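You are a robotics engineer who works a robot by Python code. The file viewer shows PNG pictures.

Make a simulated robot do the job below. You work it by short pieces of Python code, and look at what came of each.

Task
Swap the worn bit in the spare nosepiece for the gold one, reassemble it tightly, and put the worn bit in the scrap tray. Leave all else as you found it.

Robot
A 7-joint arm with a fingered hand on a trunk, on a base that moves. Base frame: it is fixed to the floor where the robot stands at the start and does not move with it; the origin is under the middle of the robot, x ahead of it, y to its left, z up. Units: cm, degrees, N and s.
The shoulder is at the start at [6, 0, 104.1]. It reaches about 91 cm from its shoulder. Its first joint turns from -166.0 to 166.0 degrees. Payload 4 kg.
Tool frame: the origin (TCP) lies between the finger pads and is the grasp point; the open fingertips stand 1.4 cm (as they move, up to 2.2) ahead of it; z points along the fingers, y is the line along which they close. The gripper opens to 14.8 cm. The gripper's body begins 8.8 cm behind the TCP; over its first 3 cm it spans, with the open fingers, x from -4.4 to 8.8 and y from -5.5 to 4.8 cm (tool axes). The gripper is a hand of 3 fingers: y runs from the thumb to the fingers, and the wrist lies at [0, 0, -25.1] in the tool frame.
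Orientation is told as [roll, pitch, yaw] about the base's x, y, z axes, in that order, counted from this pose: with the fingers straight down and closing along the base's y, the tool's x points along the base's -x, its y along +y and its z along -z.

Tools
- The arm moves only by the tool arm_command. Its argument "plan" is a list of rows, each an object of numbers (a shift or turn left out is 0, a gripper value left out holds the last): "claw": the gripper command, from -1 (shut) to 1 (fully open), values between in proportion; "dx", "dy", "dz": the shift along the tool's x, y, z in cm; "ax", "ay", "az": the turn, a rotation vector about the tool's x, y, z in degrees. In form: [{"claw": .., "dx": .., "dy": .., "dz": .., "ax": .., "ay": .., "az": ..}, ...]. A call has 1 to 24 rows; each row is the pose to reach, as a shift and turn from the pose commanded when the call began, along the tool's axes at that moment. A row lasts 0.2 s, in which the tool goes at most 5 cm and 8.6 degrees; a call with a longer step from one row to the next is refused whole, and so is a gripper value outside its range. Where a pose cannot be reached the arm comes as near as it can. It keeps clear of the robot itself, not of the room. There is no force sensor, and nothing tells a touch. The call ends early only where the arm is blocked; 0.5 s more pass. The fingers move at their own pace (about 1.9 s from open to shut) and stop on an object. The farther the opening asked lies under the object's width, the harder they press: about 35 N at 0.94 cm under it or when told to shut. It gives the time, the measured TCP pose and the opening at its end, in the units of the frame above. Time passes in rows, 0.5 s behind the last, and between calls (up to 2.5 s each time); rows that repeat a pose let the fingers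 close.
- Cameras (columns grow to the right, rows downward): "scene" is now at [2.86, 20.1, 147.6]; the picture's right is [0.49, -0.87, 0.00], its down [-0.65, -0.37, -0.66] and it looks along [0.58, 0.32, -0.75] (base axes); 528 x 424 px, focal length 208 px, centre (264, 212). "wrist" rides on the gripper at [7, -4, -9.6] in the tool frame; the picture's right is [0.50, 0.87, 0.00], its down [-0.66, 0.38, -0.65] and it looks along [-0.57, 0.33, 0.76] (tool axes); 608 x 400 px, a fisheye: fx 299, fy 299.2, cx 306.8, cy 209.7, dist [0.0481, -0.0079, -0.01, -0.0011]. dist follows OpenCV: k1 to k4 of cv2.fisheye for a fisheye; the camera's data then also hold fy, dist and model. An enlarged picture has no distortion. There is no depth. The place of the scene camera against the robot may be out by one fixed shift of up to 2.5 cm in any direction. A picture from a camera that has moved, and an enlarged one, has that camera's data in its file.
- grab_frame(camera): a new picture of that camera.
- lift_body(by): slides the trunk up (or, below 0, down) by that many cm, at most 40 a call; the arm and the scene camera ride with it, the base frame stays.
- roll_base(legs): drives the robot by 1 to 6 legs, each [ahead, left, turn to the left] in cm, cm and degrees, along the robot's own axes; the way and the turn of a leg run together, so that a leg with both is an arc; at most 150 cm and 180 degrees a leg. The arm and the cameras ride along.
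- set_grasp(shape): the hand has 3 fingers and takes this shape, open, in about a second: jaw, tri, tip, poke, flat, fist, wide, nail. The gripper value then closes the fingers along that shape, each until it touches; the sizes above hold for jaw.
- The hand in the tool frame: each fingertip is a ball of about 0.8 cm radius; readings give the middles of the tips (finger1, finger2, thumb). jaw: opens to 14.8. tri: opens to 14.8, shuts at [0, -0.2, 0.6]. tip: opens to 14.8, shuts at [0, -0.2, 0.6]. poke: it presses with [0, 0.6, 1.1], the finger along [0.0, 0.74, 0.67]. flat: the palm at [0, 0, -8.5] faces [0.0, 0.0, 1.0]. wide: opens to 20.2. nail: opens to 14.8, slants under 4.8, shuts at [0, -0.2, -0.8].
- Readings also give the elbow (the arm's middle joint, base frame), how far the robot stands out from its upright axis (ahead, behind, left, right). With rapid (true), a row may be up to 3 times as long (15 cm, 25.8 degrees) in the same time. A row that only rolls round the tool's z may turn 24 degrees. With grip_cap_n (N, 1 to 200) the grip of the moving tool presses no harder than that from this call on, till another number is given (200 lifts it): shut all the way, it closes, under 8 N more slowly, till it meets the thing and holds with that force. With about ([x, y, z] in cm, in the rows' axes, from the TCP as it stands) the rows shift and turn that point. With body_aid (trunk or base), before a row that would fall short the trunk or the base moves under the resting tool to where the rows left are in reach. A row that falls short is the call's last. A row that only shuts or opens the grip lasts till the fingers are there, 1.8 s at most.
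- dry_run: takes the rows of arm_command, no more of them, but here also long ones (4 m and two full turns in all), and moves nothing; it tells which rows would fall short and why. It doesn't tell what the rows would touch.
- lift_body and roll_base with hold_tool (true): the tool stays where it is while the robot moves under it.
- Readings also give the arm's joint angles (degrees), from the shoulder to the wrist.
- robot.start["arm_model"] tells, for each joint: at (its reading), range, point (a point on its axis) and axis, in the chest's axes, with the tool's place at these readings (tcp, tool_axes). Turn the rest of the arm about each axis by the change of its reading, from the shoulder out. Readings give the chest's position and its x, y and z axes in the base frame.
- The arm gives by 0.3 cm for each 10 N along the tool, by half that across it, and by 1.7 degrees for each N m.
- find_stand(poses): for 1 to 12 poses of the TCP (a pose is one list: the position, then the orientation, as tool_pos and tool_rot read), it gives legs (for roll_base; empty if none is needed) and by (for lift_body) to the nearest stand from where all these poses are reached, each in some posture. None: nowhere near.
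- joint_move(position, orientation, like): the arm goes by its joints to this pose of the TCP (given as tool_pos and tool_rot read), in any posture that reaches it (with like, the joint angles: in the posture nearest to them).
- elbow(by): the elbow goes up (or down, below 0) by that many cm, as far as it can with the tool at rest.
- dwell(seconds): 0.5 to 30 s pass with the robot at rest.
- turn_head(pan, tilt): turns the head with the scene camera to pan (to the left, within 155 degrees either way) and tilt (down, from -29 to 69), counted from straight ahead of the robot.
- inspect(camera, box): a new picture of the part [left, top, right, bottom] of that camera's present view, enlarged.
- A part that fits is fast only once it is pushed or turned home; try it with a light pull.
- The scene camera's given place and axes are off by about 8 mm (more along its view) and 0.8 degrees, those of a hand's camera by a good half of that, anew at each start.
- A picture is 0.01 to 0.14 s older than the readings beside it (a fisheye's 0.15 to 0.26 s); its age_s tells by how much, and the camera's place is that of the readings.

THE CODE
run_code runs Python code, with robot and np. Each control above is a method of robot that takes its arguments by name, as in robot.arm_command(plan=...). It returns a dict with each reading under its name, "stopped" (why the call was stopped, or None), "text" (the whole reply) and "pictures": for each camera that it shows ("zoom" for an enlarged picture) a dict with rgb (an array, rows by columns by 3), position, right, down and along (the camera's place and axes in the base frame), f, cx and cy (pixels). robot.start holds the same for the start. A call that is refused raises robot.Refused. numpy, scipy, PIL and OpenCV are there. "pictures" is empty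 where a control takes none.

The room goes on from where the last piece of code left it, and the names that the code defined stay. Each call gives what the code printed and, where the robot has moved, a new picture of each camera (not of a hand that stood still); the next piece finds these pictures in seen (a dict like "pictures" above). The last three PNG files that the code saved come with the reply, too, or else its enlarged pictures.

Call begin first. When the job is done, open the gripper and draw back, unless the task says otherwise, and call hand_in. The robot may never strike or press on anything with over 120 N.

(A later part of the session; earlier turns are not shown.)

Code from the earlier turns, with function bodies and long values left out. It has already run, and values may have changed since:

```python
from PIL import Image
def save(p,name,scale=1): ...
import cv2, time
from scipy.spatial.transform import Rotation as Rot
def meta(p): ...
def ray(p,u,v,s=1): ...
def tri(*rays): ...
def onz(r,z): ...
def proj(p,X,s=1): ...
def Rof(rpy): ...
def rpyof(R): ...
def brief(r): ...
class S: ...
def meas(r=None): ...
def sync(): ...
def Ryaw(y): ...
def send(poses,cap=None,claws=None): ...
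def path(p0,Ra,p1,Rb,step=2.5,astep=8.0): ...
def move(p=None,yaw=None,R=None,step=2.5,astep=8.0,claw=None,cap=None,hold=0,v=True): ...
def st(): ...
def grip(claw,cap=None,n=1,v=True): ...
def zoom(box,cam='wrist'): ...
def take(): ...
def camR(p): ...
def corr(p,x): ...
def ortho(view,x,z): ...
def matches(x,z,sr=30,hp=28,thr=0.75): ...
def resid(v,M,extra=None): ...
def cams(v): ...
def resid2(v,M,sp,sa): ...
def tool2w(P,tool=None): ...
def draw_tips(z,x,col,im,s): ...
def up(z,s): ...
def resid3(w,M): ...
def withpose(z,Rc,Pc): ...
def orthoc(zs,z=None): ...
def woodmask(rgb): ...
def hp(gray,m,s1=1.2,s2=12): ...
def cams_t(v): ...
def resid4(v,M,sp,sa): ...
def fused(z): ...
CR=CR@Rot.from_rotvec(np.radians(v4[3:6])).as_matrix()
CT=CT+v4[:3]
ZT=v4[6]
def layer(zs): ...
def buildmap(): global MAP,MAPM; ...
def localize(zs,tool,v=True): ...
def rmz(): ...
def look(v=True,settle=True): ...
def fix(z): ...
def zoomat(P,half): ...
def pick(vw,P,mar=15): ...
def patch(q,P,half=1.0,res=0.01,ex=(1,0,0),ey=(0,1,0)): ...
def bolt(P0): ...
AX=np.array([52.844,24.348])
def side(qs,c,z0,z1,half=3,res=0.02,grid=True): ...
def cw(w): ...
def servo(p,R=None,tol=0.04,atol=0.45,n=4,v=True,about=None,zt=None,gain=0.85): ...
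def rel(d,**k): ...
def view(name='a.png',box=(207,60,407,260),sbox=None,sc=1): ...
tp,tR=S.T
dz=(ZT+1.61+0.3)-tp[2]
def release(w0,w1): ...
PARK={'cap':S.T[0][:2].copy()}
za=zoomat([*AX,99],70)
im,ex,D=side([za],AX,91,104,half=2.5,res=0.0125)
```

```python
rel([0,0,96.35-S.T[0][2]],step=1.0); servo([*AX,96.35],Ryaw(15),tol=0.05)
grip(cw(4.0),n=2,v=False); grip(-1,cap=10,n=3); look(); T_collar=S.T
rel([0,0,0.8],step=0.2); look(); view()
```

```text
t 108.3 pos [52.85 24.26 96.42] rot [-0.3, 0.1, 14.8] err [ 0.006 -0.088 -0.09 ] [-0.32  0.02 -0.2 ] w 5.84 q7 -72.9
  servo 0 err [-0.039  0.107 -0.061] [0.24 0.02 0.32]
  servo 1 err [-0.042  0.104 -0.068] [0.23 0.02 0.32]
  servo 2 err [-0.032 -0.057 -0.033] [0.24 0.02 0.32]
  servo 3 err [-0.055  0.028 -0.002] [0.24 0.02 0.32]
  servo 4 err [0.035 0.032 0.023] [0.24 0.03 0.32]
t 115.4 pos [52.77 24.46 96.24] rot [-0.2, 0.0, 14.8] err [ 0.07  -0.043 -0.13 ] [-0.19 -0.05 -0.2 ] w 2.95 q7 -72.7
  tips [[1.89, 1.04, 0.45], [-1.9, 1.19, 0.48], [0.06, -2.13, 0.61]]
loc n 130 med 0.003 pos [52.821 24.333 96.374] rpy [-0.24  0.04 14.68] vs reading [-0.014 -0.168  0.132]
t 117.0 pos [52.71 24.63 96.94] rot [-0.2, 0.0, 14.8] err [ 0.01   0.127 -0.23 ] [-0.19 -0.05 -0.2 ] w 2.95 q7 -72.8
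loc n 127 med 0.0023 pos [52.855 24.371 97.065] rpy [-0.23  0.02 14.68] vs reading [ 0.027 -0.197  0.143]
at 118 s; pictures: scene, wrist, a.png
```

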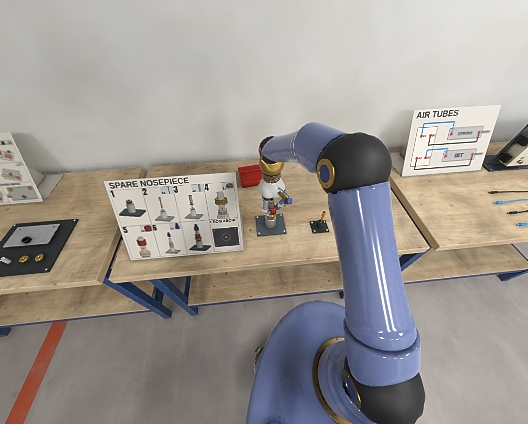

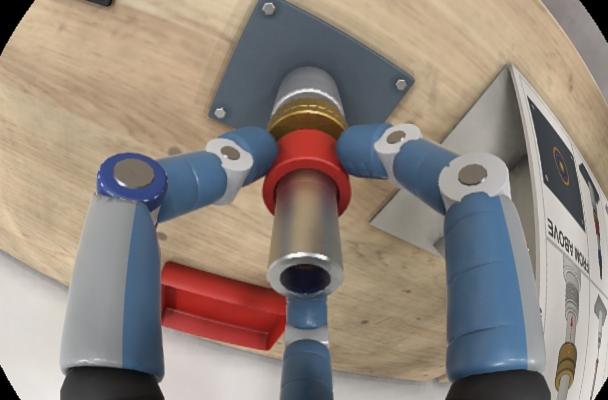

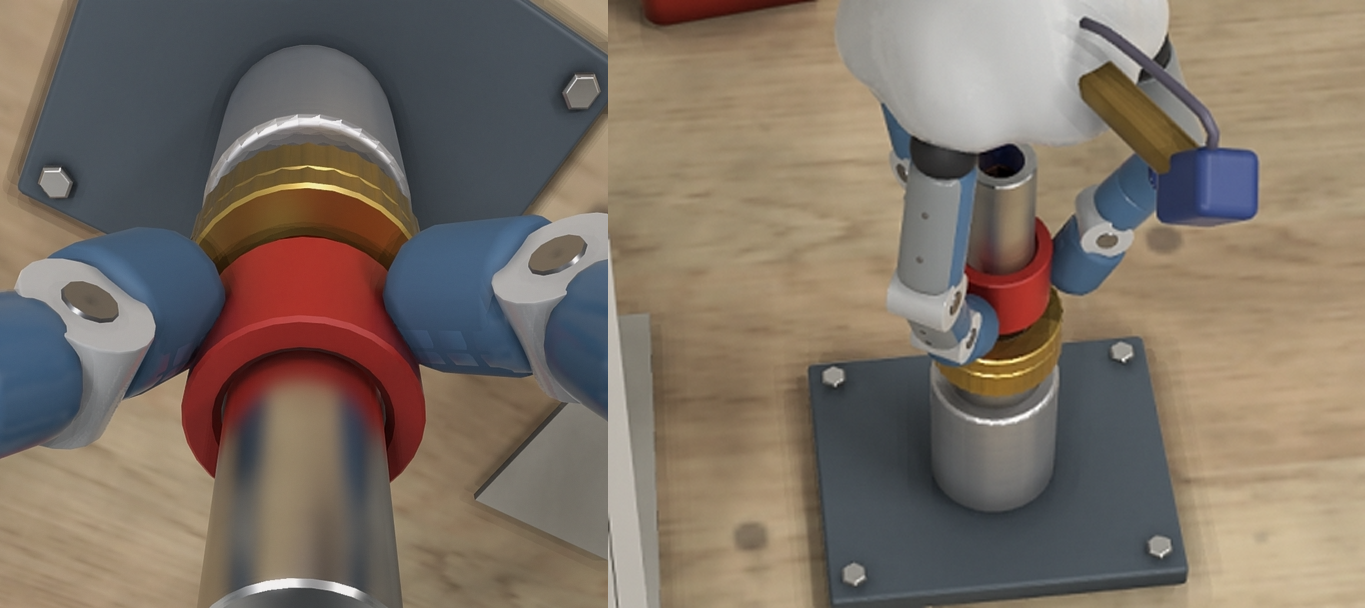

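```python
rel([0,0,8.5],step=0.7); look()
def park(name,xy,below,w0,w1,zup=104,rise=6):
    move([xy[0],xy[1],max(zup,S.p[2]-3)],v=False); move([xy[0],xy[1],ZT+below+2],v=False); look()
    rel([0,0,ZT+below+0.25-S.T[0][2]],step=0.5,v=False); look()
    rel([0,0,ZT+below-0.04-S.T[0][2]],step=0.1,v=False); look()
    release(w0,w1); PARK[name]=S.T[0][:2].copy()
    rel([0,0,rise],step=1.0,v=False); look()
move([55,12,105.5],v=False)
park('collar',(60.5,-7),T_collar[0][2]-94.53,3.2,5.5); view()
```

```text
t 120.4 pos [ 52.77  24.52 105.53] rot [-0.2, 0.0, 14.8] err [ 0.07   0.017 -0.14 ] [-0.19 -0.05 -0.2 ] w 3.01 q7 -73.3
loc n 171 med 0.0023 pos [ 52.785  24.367 105.475] rpy [-0.22  0.02 14.68] vs reading [-0.006 -0.156  0.063]
loc n 226 med 0.004 pos [60.446 -6.985 89.076] rpy [-0.24  0.02 14.68] vs reading [-0.068 -0.013  0.114]
loc n 179 med 0.0046 pos [60.411 -6.987 87.313] rpy [-0.24  0.03 14.67] vs reading [-0.093  0.051  0.196]
loc n 172 med 0.0046 pos [60.427 -6.967 86.88 ] rpy [-0.26  0.03 14.67] vs reading [-0.097  0.092  0.18 ]
t 132.3 pos [60.46 -7.07 86.67] rot [-0.2, 0.0, 14.8] err [-0.04  -0.07  -0.053] [-0.19 -0.05 -0.2 ] w 5.49 q7 -110.3
loc n 417 med 0.0035 pos [60.378 -6.987 92.793] rpy [-0.24  0.03 14.67] vs reading [-0.11   0.065  0.014]
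at 134 s; pictures: scene, wrist, a.png
```

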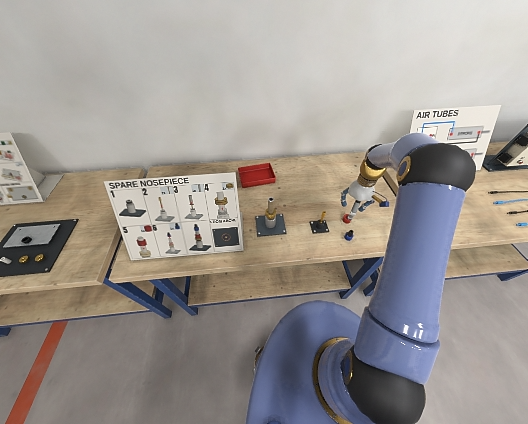

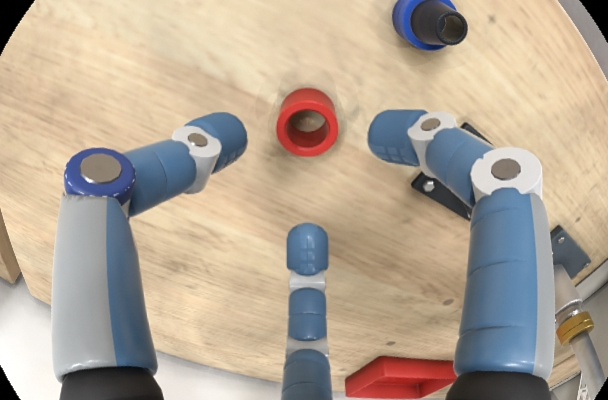

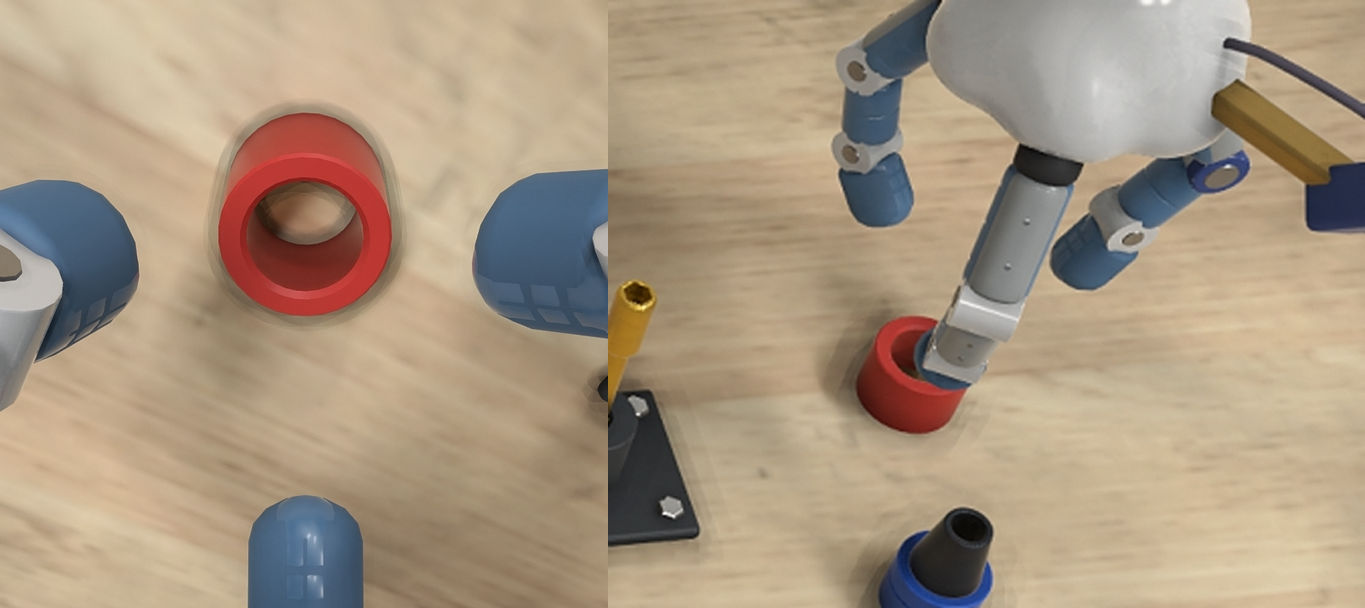

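```python
grip(cw(6.2),n=1,v=False)
move([60,-7,102],v=False); move([50,12,102],v=False); move([47.5,17,98],yaw=15); look()
ref_nut=zoomat([*AX,93],50)
im,ex,D=side([ref_nut],AX,88,97,half=2.5,res=0.01); print(D,ref_nut['position']); 
Image.fromarray(im).save('a.png'); save(ref_nut,'b.png')
move([47.5,17,106],v=False); move([*AX,106],yaw=-50)
```

```text
t 139.5 pos [47.47 16.9  97.91] rot [-0.3, 0.1, 14.8] err [-0.03 -0.1  -0.09] [-0.32  0.02 -0.2 ] w 6.2 q7 -78.5
loc n 356 med 0.0023 pos [47.596 16.895 97.981] rpy [-0.23  0.05 14.68] vs reading [ 0.065 -0.008  0.081]
15.884206440109251 [ 42.634  12.18  107.456]
t 143.5 pos [ 52.79  24.35 105.91] rot [-0.4, -0.1, -50.3] err [-0.054  0.002 -0.09 ] [-0.33  0.24 -0.3 ] w 6.2 q7 -13.6
at 144 s; pictures: scene, wrist, a.png, b.png
```

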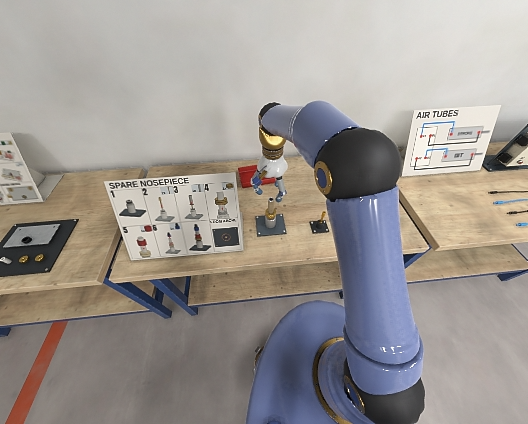

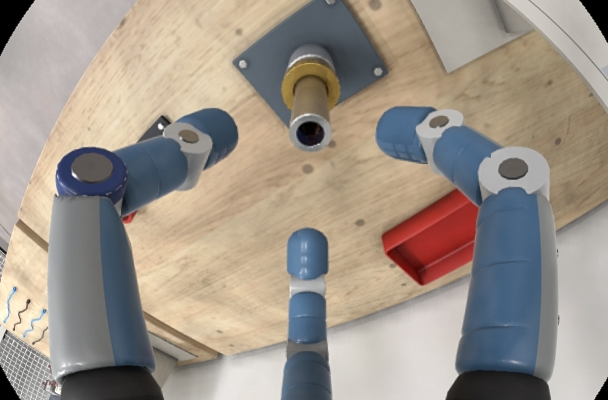

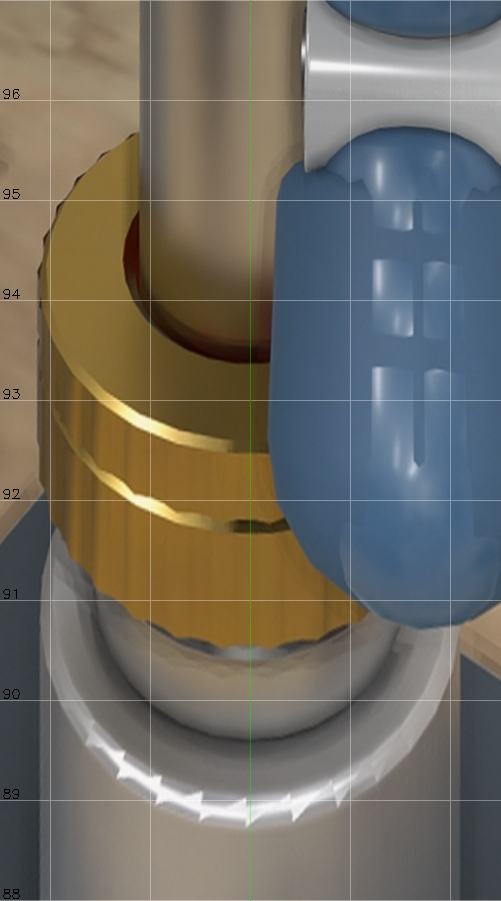

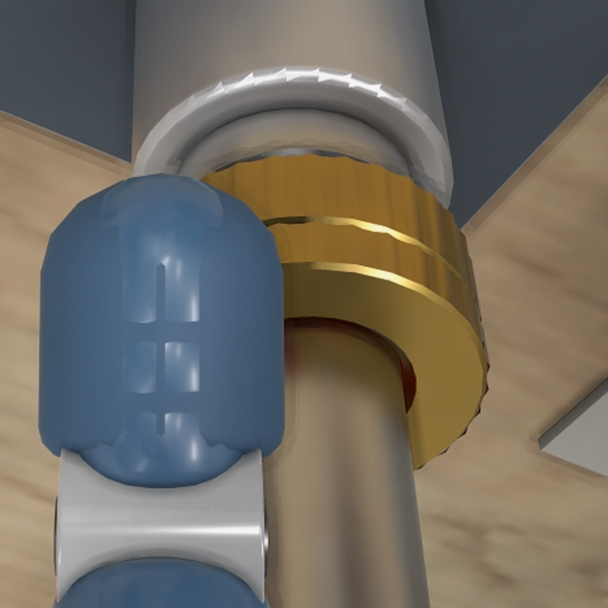

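```python
rel([0,0,-11.7],step=1.0); servo([*AX,94.15],Ryaw(-50),tol=0.05,atol=0.5); look(settle=False); view(); print(S.last['text'])
```

```text
t 146.3 pos [52.93 24.33 94.21] rot [-0.3, -0.2, -50.0] err [ 0.086 -0.018 -0.09 ] [-0.35  0.1  -0.  ] w 6.2 q7 -14.9
  servo 0 err [-0.11   0.07  -0.118] [ 0.27 -0.21  0.07]
  servo 1 err [-0.021  0.077  0.   ] [ 0.27 -0.21  0.07]
  servo 2 err [-0.014 -0.036  0.029] [ 0.27 -0.21  0.07]
loc n 417 med 0.0029 pos [52.857 24.383 94.123] rpy [ -0.34  -0.07 -50.07] vs reading [-0.037 -0.099  0.13 ]
time_s: 148.8
tool_pos: [52.84, 24.56, 94.04]
tool_rot: [-0.2, -0.2, -50.2]
width: 6.2
shape: jaw
fingertips: [[3.35, 2.06, 0.58], [-3.38, 1.91, 0.58], [0.01, -3.92, 0.57]]
joint angles: [-30.6, 42.5, -4.3, 86.2, 3.5, 51.7, -14.7]
elbow: [28.11, 12.83, 136.49]
trunk travel left (down, up): [-57.6, 1.4]
robot x, y, heading: [0.13, 0.03, -0.1]
stands out: [60.1, 28.5, 33.9, 26.1]
chest position: [0.02, 0.1, 113.94]
chest axes: [[1.0, 0.0, -0.0001], [0.0, 1.0, -0.0001], [0.0001, 0.0001, 1.0]]
head pan, tilt: [10.1, 52.1]
at 149 s; pictures: scene, wrist, a.png
```

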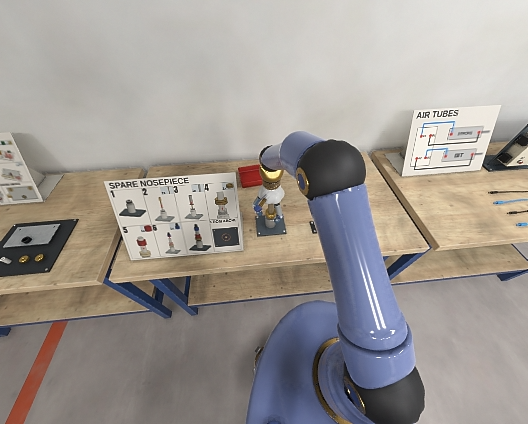

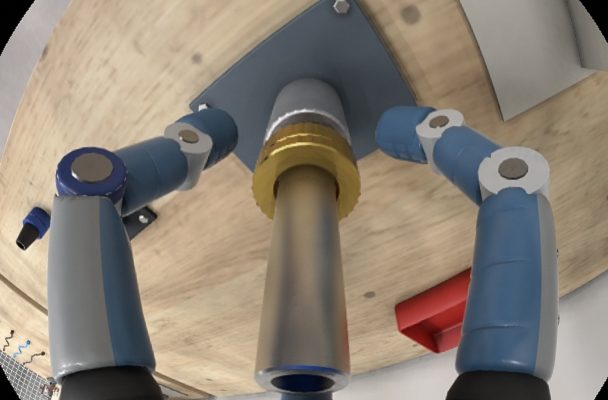

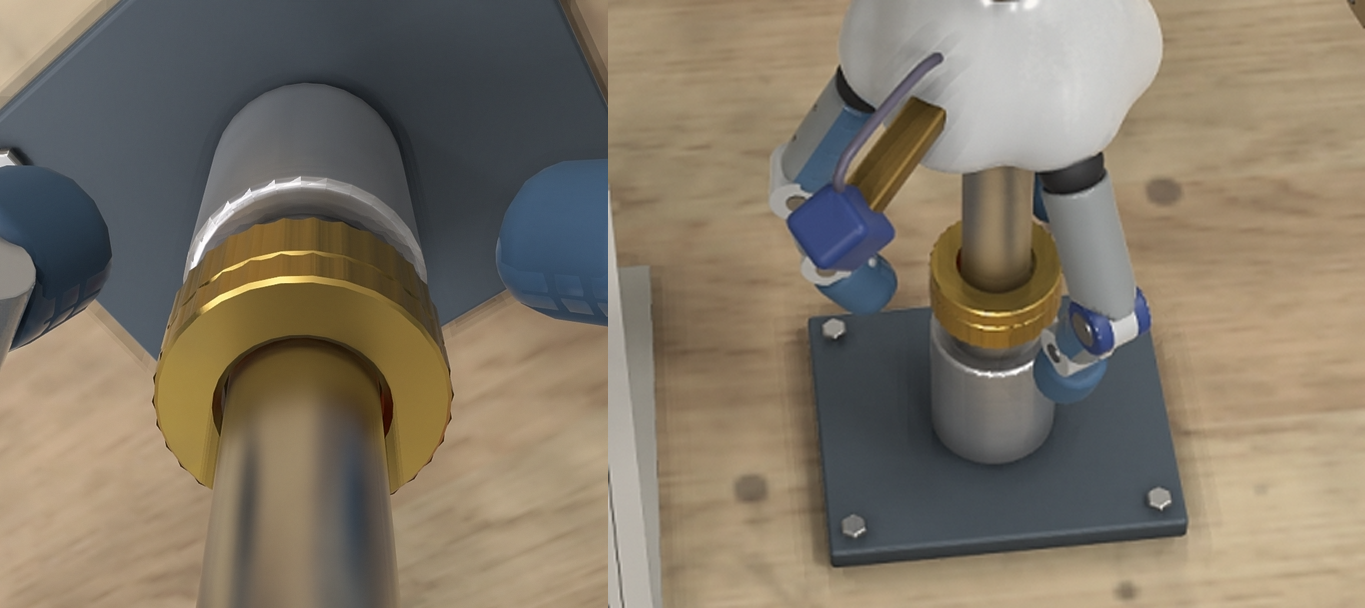

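```python
NB=(247,95,367,215)
grip(cw(4.8),n=2,v=False); grip(-1,cap=35,n=3); look()
a0=zoom(NB)
def turn(d,dz=0,astep=4,step=1.0,v=True,**k):
    Rn=Rot.from_euler('z',d,degrees=True).as_matrix()@S.R
    return move(S.p+np.array([0,0,dz]),R=Rn,astep=astep,step=step,v=v,**k)
turn(15,astep=2); look(); print(S.last['fingertips'])
a1=zoom(NB)
Image.fromarray(np.hstack([a0['rgb'],a1['rgb']]).astype(np.uint8)).save('a.png')
```

```text
t 151.7 pos [52.82 24.56 94.  ] rot [-0.4, -0.1, -50.2] err [ 0.087  0.087 -0.2  ] [-0.33  0.24 -0.2 ] w 3.62 q7 -14.7
  tips [[2.09, 1.35, 0.51], [-2.2, 1.26, 0.51], [-0.03, -2.51, 0.54]]
loc n 338 med 0.0028 pos [52.832 24.383 94.085] rpy [ -0.39  -0.07 -50.1 ] vs reading [-0.038 -0.098  0.134]
t 154.3 pos [52.84 24.53 94.  ] rot [-0.5, -0.1, -35.0] err [ 0.107  0.057 -0.2  ] [-0.47  0.2  -0.  ] w 3.63 q7 -27.5
loc n 266 med 0.0029 pos [52.861 24.344 94.077] rpy [ -0.49  -0.05 -35.07] vs reading [ 0.044 -0.039  0.171]
[[2.24, 1.15, 0.52], [-2.09, 1.25, 0.49], [0.02, -2.45, 0.49]]
at 155 s; pictures: scene, wrist, a.png
```

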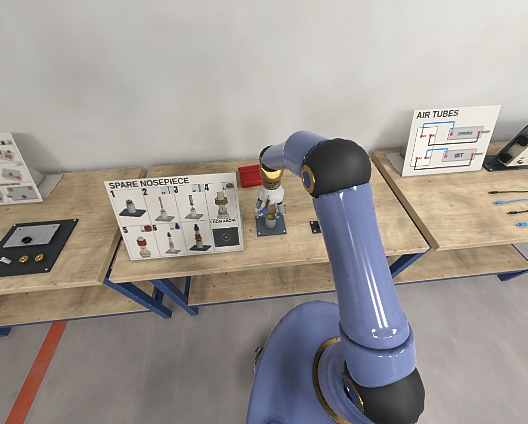

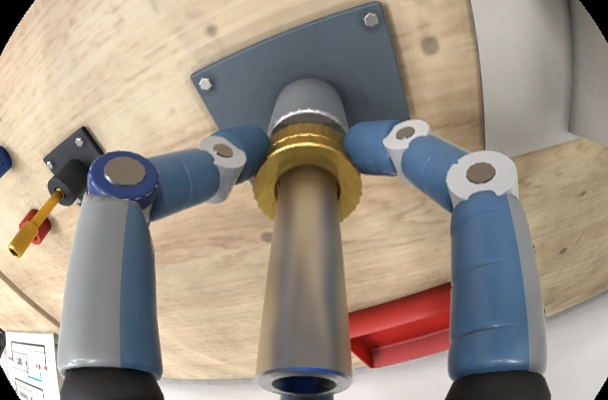

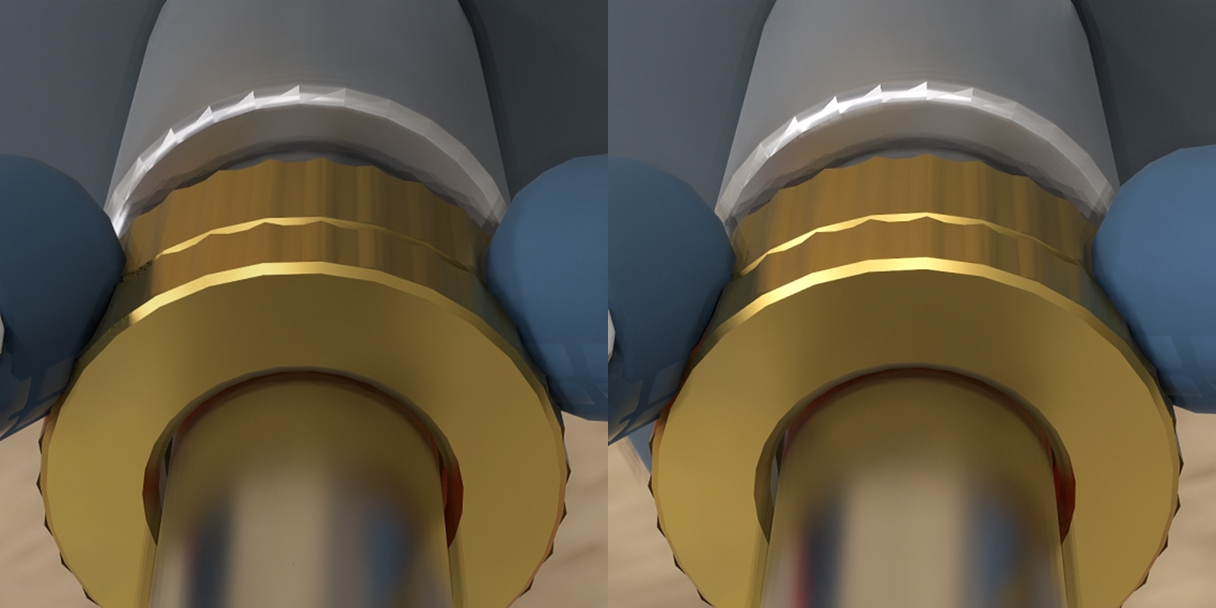

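```python
def unwrap(z,T,r=2.1,z0=92.3,z1=95.3,c=None,half=45,res=0.01):
    q=withpose(z,T[1]@CR,T[0]+T[1]@CT); c=AX if c is None else c
    a0=np.degrees(np.arctan2(q['position'][1]-c[1],q['position'][0]-c[0]))
    ang=np.radians(a0+np.arange(-half,half+1e-6,0.2)); zz=np.arange(z1,z0,-res); A,Z=np.meshgrid(ang,zz)
    W=np.stack([c[0]+r*np.cos(A.ravel()),c[1]+r*np.sin(A.ravel()),Z.ravel()],1)
    uv=proj(q,W).reshape(A.shape+(2,)).astype(np.float32)
    return cv2.remap(q['rgb'].astype(np.uint8),uv[...,0],uv[...,1],cv2.INTER_CUBIC),a0
NUT=[]
def nutshot(tag=''):
    look(); z=zoom(NB); rmz(); u,a=unwrap(z,S.T); NUT.append((u,a,tag,z,S.T)); return u
def shownut(ix,name='a.png'):
    ims=[]
    for i in ix:
        u=NUT[i][0].copy(); cv2.putText(u,'%s cam %.1f'%(NUT[i][2],NUT[i][1]),(3,14),0,0.5,(255,255,255),1)
        for zz in (93,94,95): cv2.line(u,(0,int((95.3-zz)*100)),(25,int((95.3-zz)*100)),(0,255,0),1)
        ims.append(u)
    while len(ims)%3: ims.append(ims[0]*0)
    Image.fromarray(np.vstack([np.hstack(ims[i:i+3]) for i in range(0,len(ims),3)])).save(name)
T0=(np.array([52.832,24.383,94.085]),Rof([-0.39,-0.07,-50.1]))
u,a=unwrap(a0,T0); NUT.append((u,a,'start',a0,T0))
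u,a=unwrap(a1,S.T); NUT.append((u,a,'15',a1,S.T))
turn(65,dz=0.04); nutshot('80')
turn(70,dz=0.04); nutshot('150')
shownut(range(4)); print(S.last['joint angles'])
```

```text
t 158.6 pos [52.86 24.43 93.97] rot [-0.5, -0.1, 29.7] err [ 0.127 -0.043 -0.27 ] [-0.38 -0.34 -0.3 ] w 3.66 q7 -82.5
loc n 110 med 0.0036 pos [52.872 24.351 94.109] rpy [-0.42 -0.01 29.71] vs reading [ 0.035 -0.107  0.104]
t 163.1 pos [52.83 24.43 94.01] rot [-0.1, 0.2, 99.8] err [ 0.097 -0.043 -0.27 ] [-0.18 -0.13 -0.2 ] w 3.66 q7 -142.9
loc n 83 med 0.0043 pos [52.874 24.336 94.141] rpy [-0.1   0.31 99.81] vs reading [ 0.007 -0.036  0.1  ]
[-7.0, 46.2, 31.6, 86.7, -27.9, 55.0, -142.9]
at 164 s; pictures: scene, wrist, a.png
```

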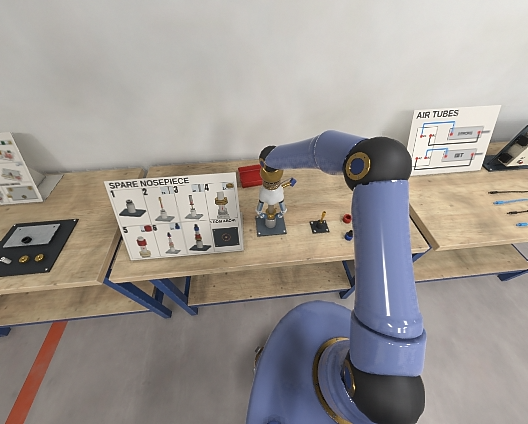

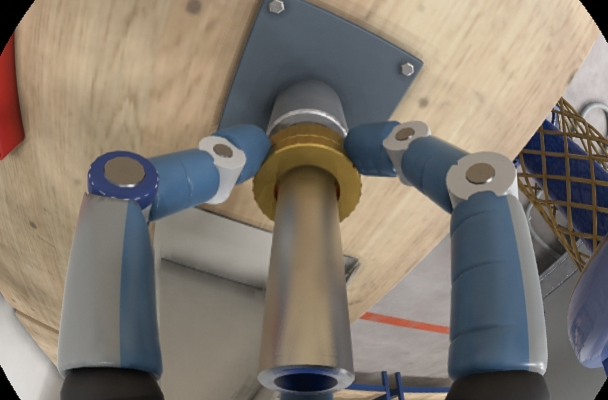

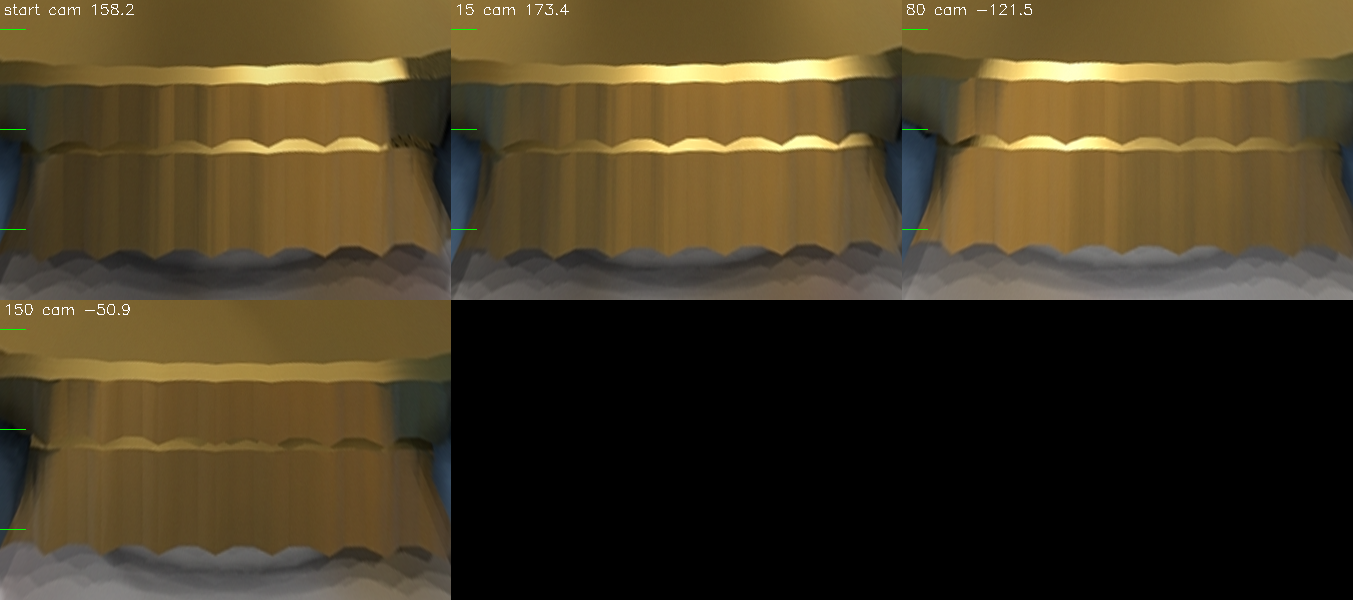

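```python
def nutz(u,z1=95.3):
    f=u.astype(float); sat=(f[...,0]-f[...,2])/(f[...,0]+1)
    zs=[]
    for x in range(113,338):
        c=sat[:,x]; idx=np.where(c>0.45)[0]
        if len(idx): zs.append(idx.max())
    zs=np.array(zs,float)
    k=np.exp(-2j*np.pi*np.arange(len(zs))*0.2/11.25); ph=(-np.angle(np.sum((zs-zs.mean())*k))/(2*np.pi)*11.25-22.4)%11.25
    return round(z1-zs.mean()*0.01,3), round(ph,2)
for n in NUT: print(n[2],nutz(n[0]),round((nutz(n[0])[1]+n[1])%11.25,2))
TURNED=150
def yawnow(): return rpyof(S.R)[2]
def stroke(y0,y1,dz,cap=20,zc=None,astep=6):
    release(4.2,5.6) if S.claw<-0.9 else None
    turn(y0-yawnow(),astep=8,v=False)
    look(v=False); e=np.array([*AX,zc])-S.T[0]
    if np.linalg.norm(e[:2])>0.08 or abs(e[2])>0.08: servo([*AX,zc],tol=0.07,zt=0.08,n=2,v=False)
    grip(cw(4.8),n=1,v=False); grip(-1,cap=cap,n=3,v=False); u=nutshot('g'); print('   gripped',nutz(u),round((nutz(u)[1]+NUT[-1][1])%11.25,2))
    turn(y1-y0,dz=dz,astep=astep,v=False); u=nutshot('t'); print('   turned',nutz(u),round((nutz(u)[1]+NUT[-1][1])%11.25,2))
def pulltest(d=0.3):
    rel([0,0,d],step=0.1,v=False); u=nutshot('pull'); print('   pulled',nutz(u))
stroke(-55,110,0.05,zc=94.15); TURNED+=165
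pulltest(); shownut([-3,-2,-1])
```

```text
start (np.float64(92.801), np.float64(8.69)) 9.44
15 (np.float64(92.816), np.float64(9.8)) 3.22
80 (np.float64(92.838), np.float64(10.16)) 1.15
150 (np.float64(92.833), np.float64(9.31)) 3.44
t 166.1 pos [52.81 24.36 94.16] rot [-0.1, 0.4, 99.7] err [ 0.077 -0.113 -0.12 ] [-0.38 -0.17 -0.3 ] w 5.47 q7 -143.0
loc n 367 med 0.0029 pos [52.869 24.327 94.155] rpy [ -0.22   0.1  -54.95] vs reading [ 0.055 -0.14   0.111]
   gripped (np.float64(92.865), np.float64(6.05)) 2.57
loc n 72 med 0.0053 pos [52.878 24.365 94.201] rpy [ -0.05   0.11 109.77] vs reading [ 0.027 -0.23   0.072]
   turned (np.float64(92.905), np.float64(5.92)) 10.1
loc n 73 med 0.0055 pos [52.878 24.362 94.237] rpy [  0.01   0.1  109.77] vs reading [ 0.027 -0.231  0.07 ]
   pulled (np.float64(92.907), np.float64(5.79))
at 184 s; pictures: scene, wrist, a.png
```

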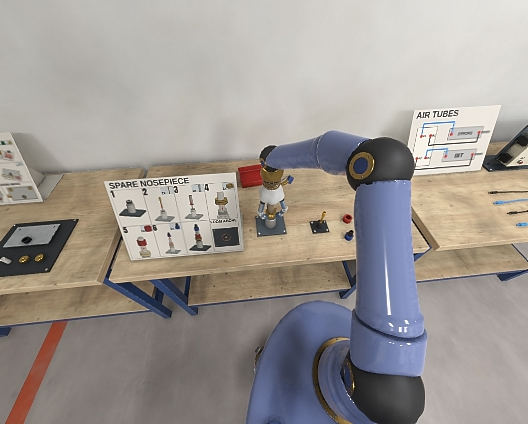

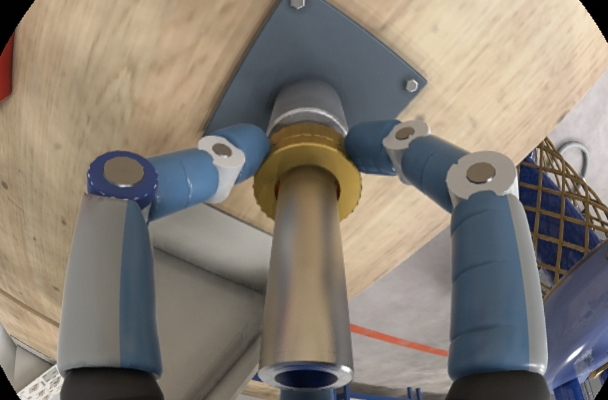

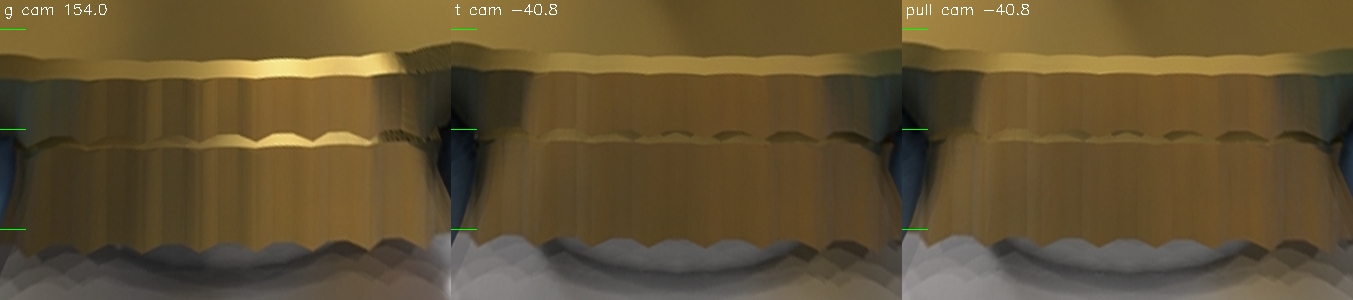

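```python
rel([0,0,-0.3],step=0.1,v=False)
for k in range(3):
    zc=94.15+TURNED/360*0.15
    stroke(-55,110,0.07,zc=zc); TURNED+=165
    z0=nutz(NUT[-1][0])[0]; pulltest(0.3); z1=nutz(NUT[-1][0])[0]
    print('TURNED',TURNED,z0,z1)
    if z1-z0>0.08: break
    rel([0,0,-0.3],step=0.1,v=False)
shownut([-3,-2,-1])
```

```text
t 186.3 pos [52.84 24.41 93.96] rot [-0.1, 0.1, 109.6] err [ 0.102 -0.023 -0.216] [-0.06 -0.13 -0.4 ] w 5.56 q7 -151.7
loc n 375 med 0.0031 pos [52.864 24.365 94.122] rpy [ -0.01  -0.09 -55.32] vs reading [-0.006 -0.114 -0.006]
   gripped (np.float64(92.931), np.float64(3.39)) 10.65
loc n 72 med 0.0054 pos [52.896 24.336 94.2  ] rpy [  0.03  -0.06 109.65] vs reading [ 0.058 -0.096  0.124]
   turned (np.float64(92.974), np.float64(5.75)) 9.7
loc n 71 med 0.0057 pos [52.898 24.348 94.244] rpy [  0.08  -0.03 109.53] vs reading [ 0.062 -0.097  0.119]
   pulled (np.float64(92.976), np.float64(5.68))
TURNED 480 92.974 92.976
t 206.4 pos [52.81 24.43 94.16] rot [0.0, 0.0, 109.4] err [ 0.072 -0.003 -0.086] [ 0.  -0.  -0.6] w 5.56 q7 -152.1
loc n 367 med 0.003 pos [52.836 24.324 94.274] rpy [ -0.08   0.11 -54.99] vs reading [ 0.07  -0.029  0.131]
   gripped (np.float64(93.0), np.float64(0.62)) 8.67
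loc n 73 med 0.0058 pos [52.927 24.357 94.346] rpy [ -0.07   0.37 109.68] vs reading [ 0.013 -0.078  0.018]
   turned (np.float64(93.043), np.float64(10.6)) 3.8
loc n 72 med 0.0052 pos [52.898 24.384 94.411] rpy [ -0.02   0.43 109.51] vs reading [ 0.025 -0.135  0.095]
   pulled (np.float64(93.05), np.float64(10.93))
TURNED 645 93.043 93.05
t 227.4 pos [52.81 24.55 94.37] rot [0.0, 0.5, 109.4] err [ 0.069  0.093 -0.026] [-0.47 -0.17 -0.6 ] w 5.32 q7 -151.9
loc n 374 med 0.0027 pos [52.845 24.334 94.313] rpy [ -0.15  -0.12 -55.1 ] vs reading [ 0.093 -0.134  0.141]
   gripped (np.float64(93.07), np.float64(8.8)) 5.15
loc n 73 med 0.0059 pos [52.841 24.354 94.372] rpy [ -0.16   0.22 109.78] vs reading [-0.029 -0.153  0.033]
   turned (np.float64(93.116), np.float64(11.01)) 3.62
loc n 74 med 0.0058 pos [52.861 24.359 94.411] rpy [  0.19   0.21 110.  ] vs reading [ 0.022 -0.11   0.133]
   pulled (np.float64(93.117), np.float64(10.47))
TURNED 810 93.116 93.117
at 245 s; pictures: scene, wrist, a.png
```

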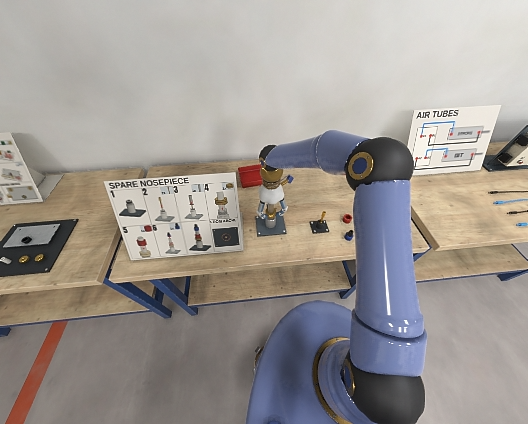

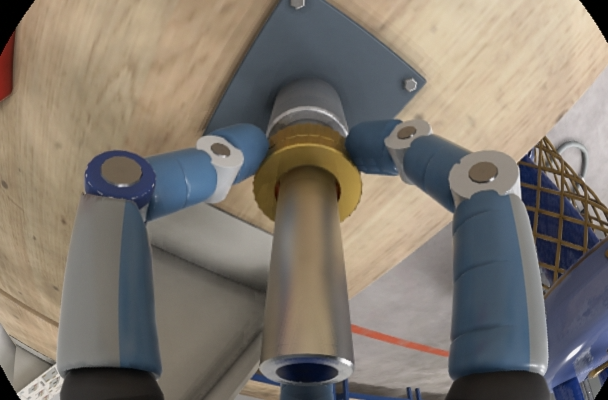

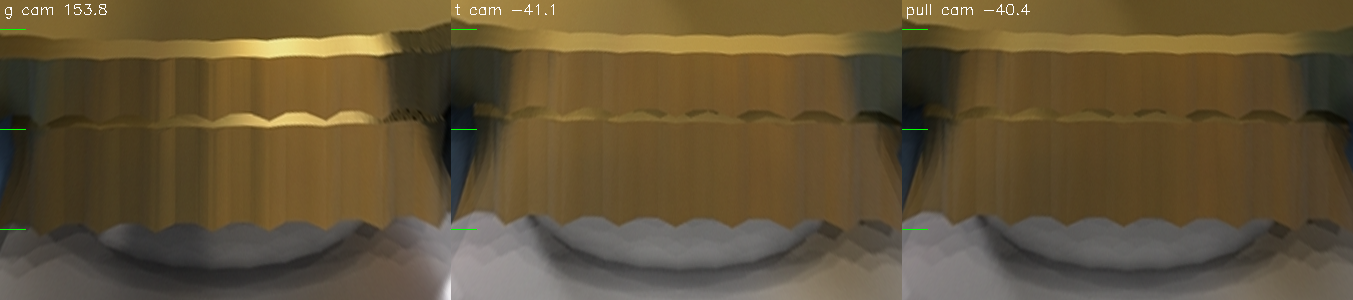

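```python
rel([0,0,-0.3],step=0.1,v=False)
for k in range(4):
    zc=94.15+TURNED/360*0.15
    stroke(-55,110,0.07,zc=zc); TURNED+=165
    z0=nutz(NUT[-1][0])[0]; pulltest(0.3); z1=nutz(NUT[-1][0])[0]
    print('TURNED',TURNED,z0,z1)
    if z1-z0>0.08: break
    rel([0,0,-0.3],step=0.1,v=False)
shownut([-3,-2,-1])
```

```text
t 248.6 pos [52.82 24.35 94.11] rot [0.1, 0.2, 109.9] err [ 0.079 -0.107 -0.056] [-0.22  0.03 -0.1 ] w 5.7 q7 -152.2
loc n 373 med 0.0027 pos [52.865 24.332 94.39 ] rpy [ -0.21  -0.16 -54.95] vs reading [ 0.086 -0.067  0.075]
   gripped (np.float64(93.138), np.float64(6.56)) 2.89
loc n 71 med 0.0053 pos [52.895 24.38  94.439] rpy [  0.15   0.22 109.59] vs reading [ 0.052 -0.156  0.095]
   turned (np.float64(93.184), np.float64(4.82)) 9.32
loc n 72 med 0.0057 pos [52.898 24.393 94.492] rpy [  0.2    0.22 109.53] vs reading [ 0.086 -0.093  0.117]
   pulled (np.float64(93.188), np.float64(4.88))
TURNED 975 93.184 93.188
t 270.1 pos [52.75 24.58 94.53] rot [0.2, 0.2, 109.6] err [0.024 0.108 0.029] [-0.26  0.12 -0.4 ] w 5.59 q7 -152.2
loc n 376 med 0.0028 pos [52.799 24.342 94.471] rpy [ -0.23   0.11 -55.21] vs reading [-0.007 -0.126  0.128]
   gripped (np.float64(93.207), np.float64(1.81)) 9.45
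loc n 72 med 0.0049 pos [52.901 24.366 94.538] rpy [  0.05   0.35 109.58] vs reading [ 0.044 -0.076  0.173]
   turned (np.float64(93.255), np.float64(3.45)) 7.85
loc n 73 med 0.0061 pos [52.926 24.377 94.595] rpy [  0.13   0.38 109.61] vs reading [-0.004 -0.064  0.099]
   pulled (np.float64(93.256), np.float64(3.05))
TURNED 1140 93.255 93.256
t 289.4 pos [52.74 24.45 94.52] rot [0.1, 0.4, 109.6] err [ 0.014 -0.022 -0.051] [-0.41 -0.04 -0.4 ] w 5.51 q7 -152.1
loc n 376 med 0.0029 pos [52.836 24.35  94.604] rpy [ -0.24  -0.02 -55.2 ] vs reading [-0.022 -0.083  0.13 ]
   gripped (np.float64(93.28), np.float64(10.71)) 6.82
loc n 75 med 0.0057 pos [52.873 24.33  94.699] rpy [  0.07   0.31 109.95] vs reading [ 0.141 -0.2    0.102]
   turned (np.float64(93.311), np.float64(8.86)) 2.0
loc n 76 med 0.0053 pos [52.908 24.361 94.752] rpy [  0.15   0.32 109.94] vs reading [ 0.067 -0.161  0.095]
   pulled (np.float64(93.316), np.float64(8.5))
TURNED 1305 93.311 93.316
t 310.7 pos [52.69 24.36 94.76] rot [0.1, 0.2, 109.9] err [-0.019 -0.118 -0.018] [-0.22  0.03 -0.1 ] w 5.59 q7 -152.6
loc n 378 med 0.0027 pos [52.833 24.378 94.614] rpy [ -0.22   0.1  -55.18] vs reading [ 0.03  -0.109  0.164]
   gripped (np.float64(93.343), np.float64(6.62)) 2.66
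loc n 72 med 0.0055 pos [52.894 24.316 94.725] rpy [ -0.02   0.18 109.84] vs reading [ 0.084 -0.093  0.058]
   turned (np.float64(93.296), np.float64(8.34)) 1.2
loc n 78 med 0.0048 pos [52.93  24.257 95.06 ] rpy [ -0.03   0.22 109.79] vs reading [ 0.054 -0.123  0.079]
   pulled (np.float64(93.497), np.float64(7.67))
TURNED 1470 93.296 93.497
at 329 s; pictures: scene, wrist, a.png
```

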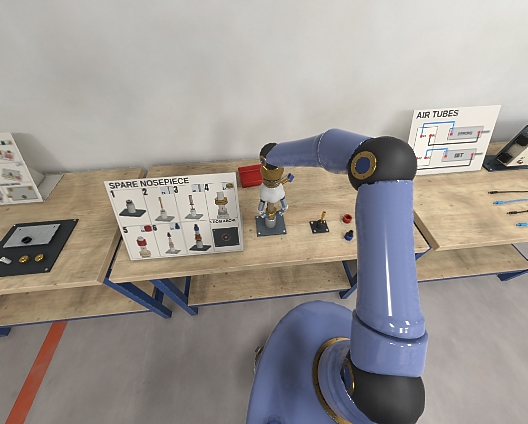

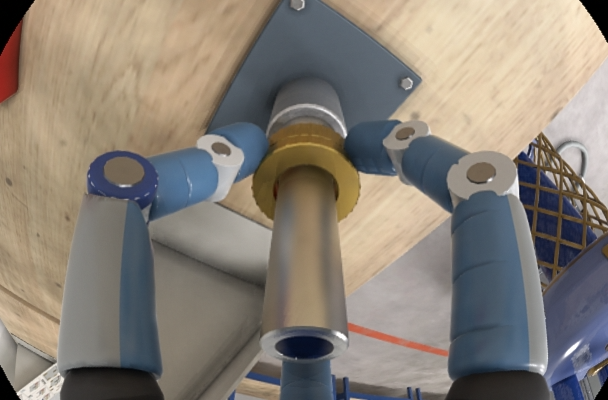

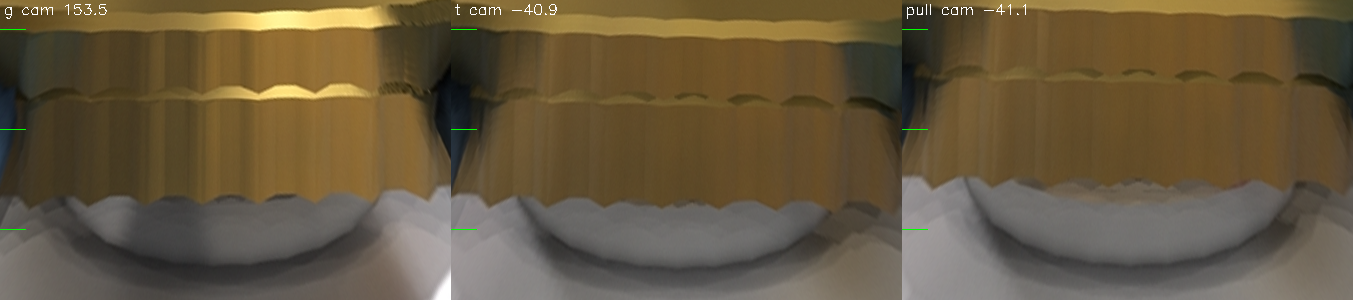

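```python
rel([-0.06,0.07,1.0],step=0.25,v=False); look()
for i in range(3):
    e=AX-S.T[0][:2]; rel([0.7*e[0],0.7*e[1],2.7],step=0.5,v=False); look()
view()
```

```text
loc n 76 med 0.0046 pos [52.784 24.377 96.011] rpy [ -0.03   0.21 109.79] vs reading [ 0.105 -0.114  0.105]
loc n 89 med 0.0034 pos [52.897 24.419 98.735] rpy [ -0.07   0.17 109.78] vs reading [ 0.028 -0.118  0.094]
loc n 97 med 0.0023 pos [ 52.861  24.328 101.381] rpy [ -0.06   0.17 109.77] vs reading [ 0.001 -0.088  0.075]
loc n 108 med 0.002 pos [ 52.708  24.419 104.078] rpy [ -0.04   0.11 109.77] vs reading [ 0.044 -0.16   0.067]
at 337 s; pictures: scene, wrist, a.png
```

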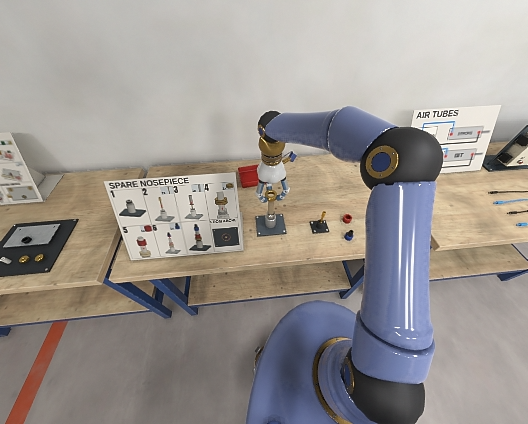

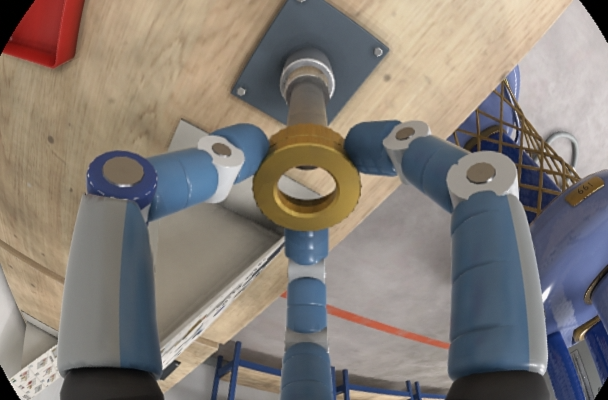

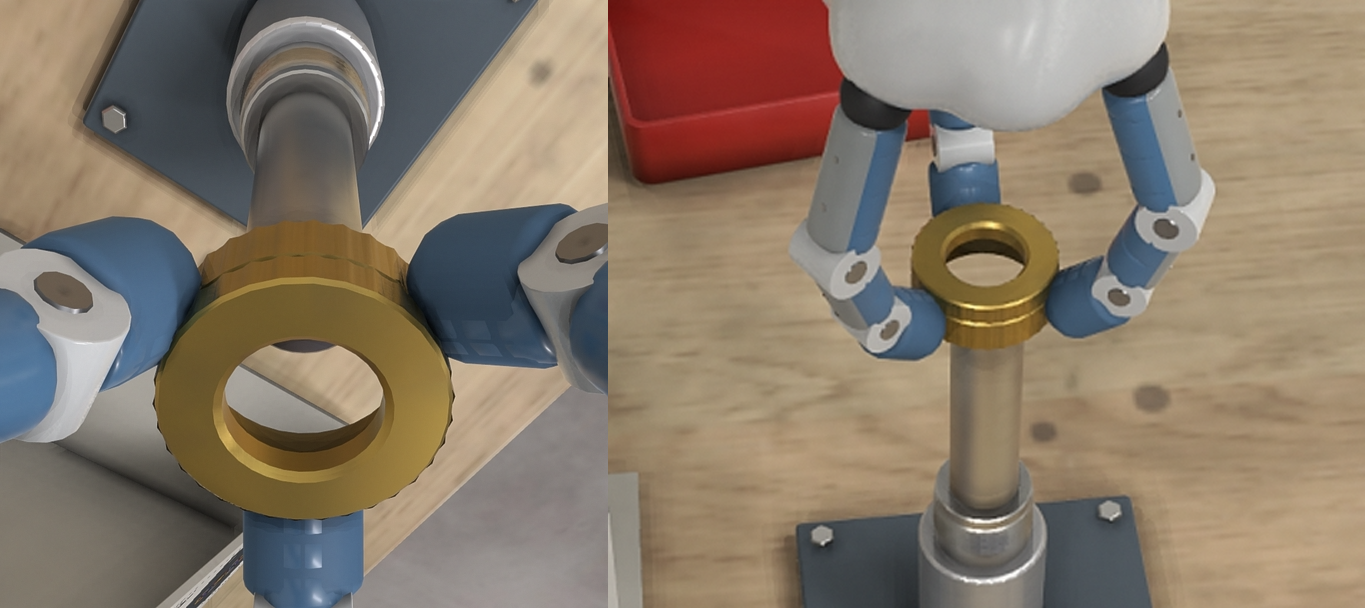

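```python
rel([0,0,2],v=False); move([49,15,105],yaw=15)
park('nut',(47,11.5),1.40,4.0,6.0,zup=100,rise=8); view()
```

```text
t 340.2 pos [ 49.03  15.1  104.98] rot [-0.4, 0.0, 14.9] err [ 0.03  0.1  -0.02] [-0.39 -0.1  -0.1 ] w 3.75 q7 -78.4
loc n 172 med 0.0038 pos [47.153 11.63  88.595] rpy [-0.42  0.04 15.01] vs reading [ 0.084 -0.115  0.127]
loc n 117 med 0.0057 pos [47.112 11.457 86.803] rpy [-0.42  0.04 15.01] vs reading [ 0.019 -0.056  0.152]
loc n 111 med 0.0049 pos [47.107 11.476 86.577] rpy [-0.38  0.09 15.01] vs reading [-0.029 -0.074  0.16 ]
t 348.6 pos [47.08 11.53 86.57] rot [-0.3, -0.1, 15.1] err [0.08  0.03  0.187] [-0.26 -0.17  0.1 ] w 6.34 q7 -75.6
loc n 375 med 0.0034 pos [47.126 11.484 94.438] rpy [-0.43  0.01 15.01] vs reading [ 0.019 -0.063  0.187]
at 351 s; pictures: scene, wrist, a.png
```

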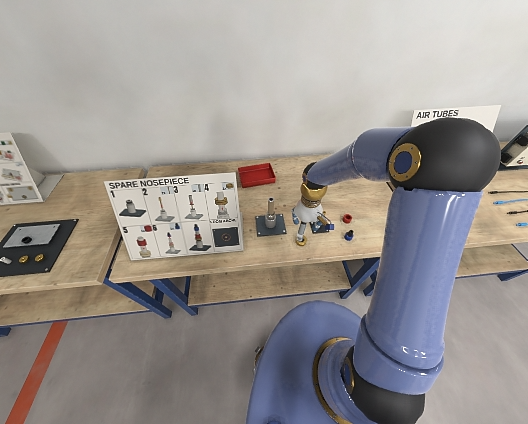

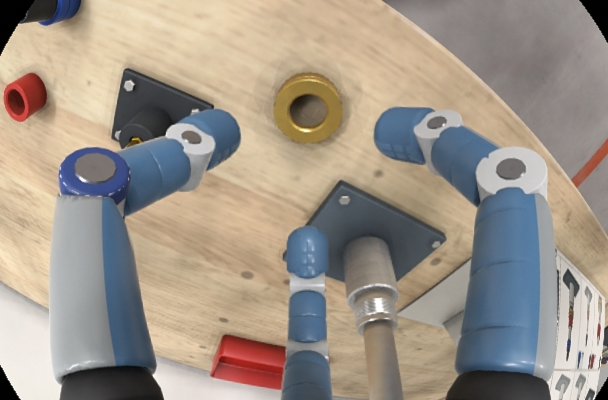

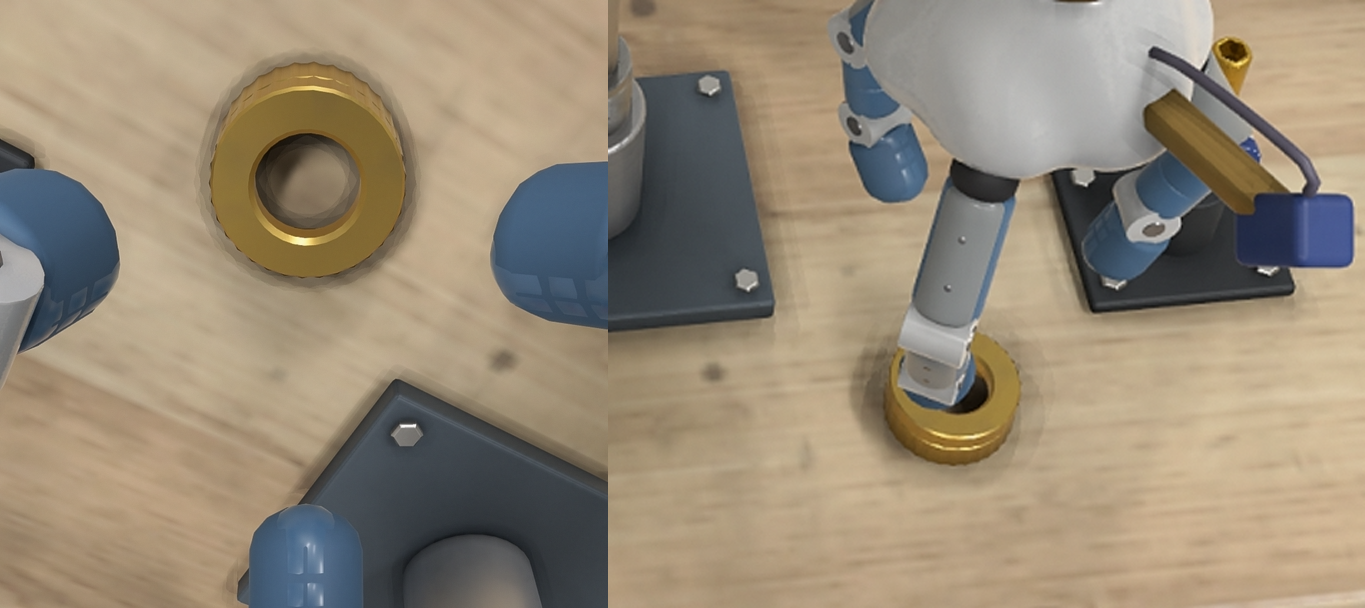

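```python
move([46,14,100],yaw=15); look()
ref_sleeve=zoomat([*AX,97],75)
im,ex,D=side([ref_sleeve],AX,89,103,half=2.5,res=0.0125); print(D,ref_sleeve['position']); Image.fromarray(im).save('a.png')
```

```text
t 352.3 pos [ 46.1   14.   100.11] rot [-0.6, 0.0, 15.0] err [0.1  0.   0.11] [-0.58 -0.16 -0.  ] w 5.97 q7 -76.9
loc n 379 med 0.0026 pos [ 46.098  14.011 100.172] rpy [-0.41  0.01 14.99] vs reading [-0.051  0.008  0.05 ]
19.06162636534682 [ 41.148   9.296 109.653]
at 353 s; pictures: scene, wrist, a.png
```

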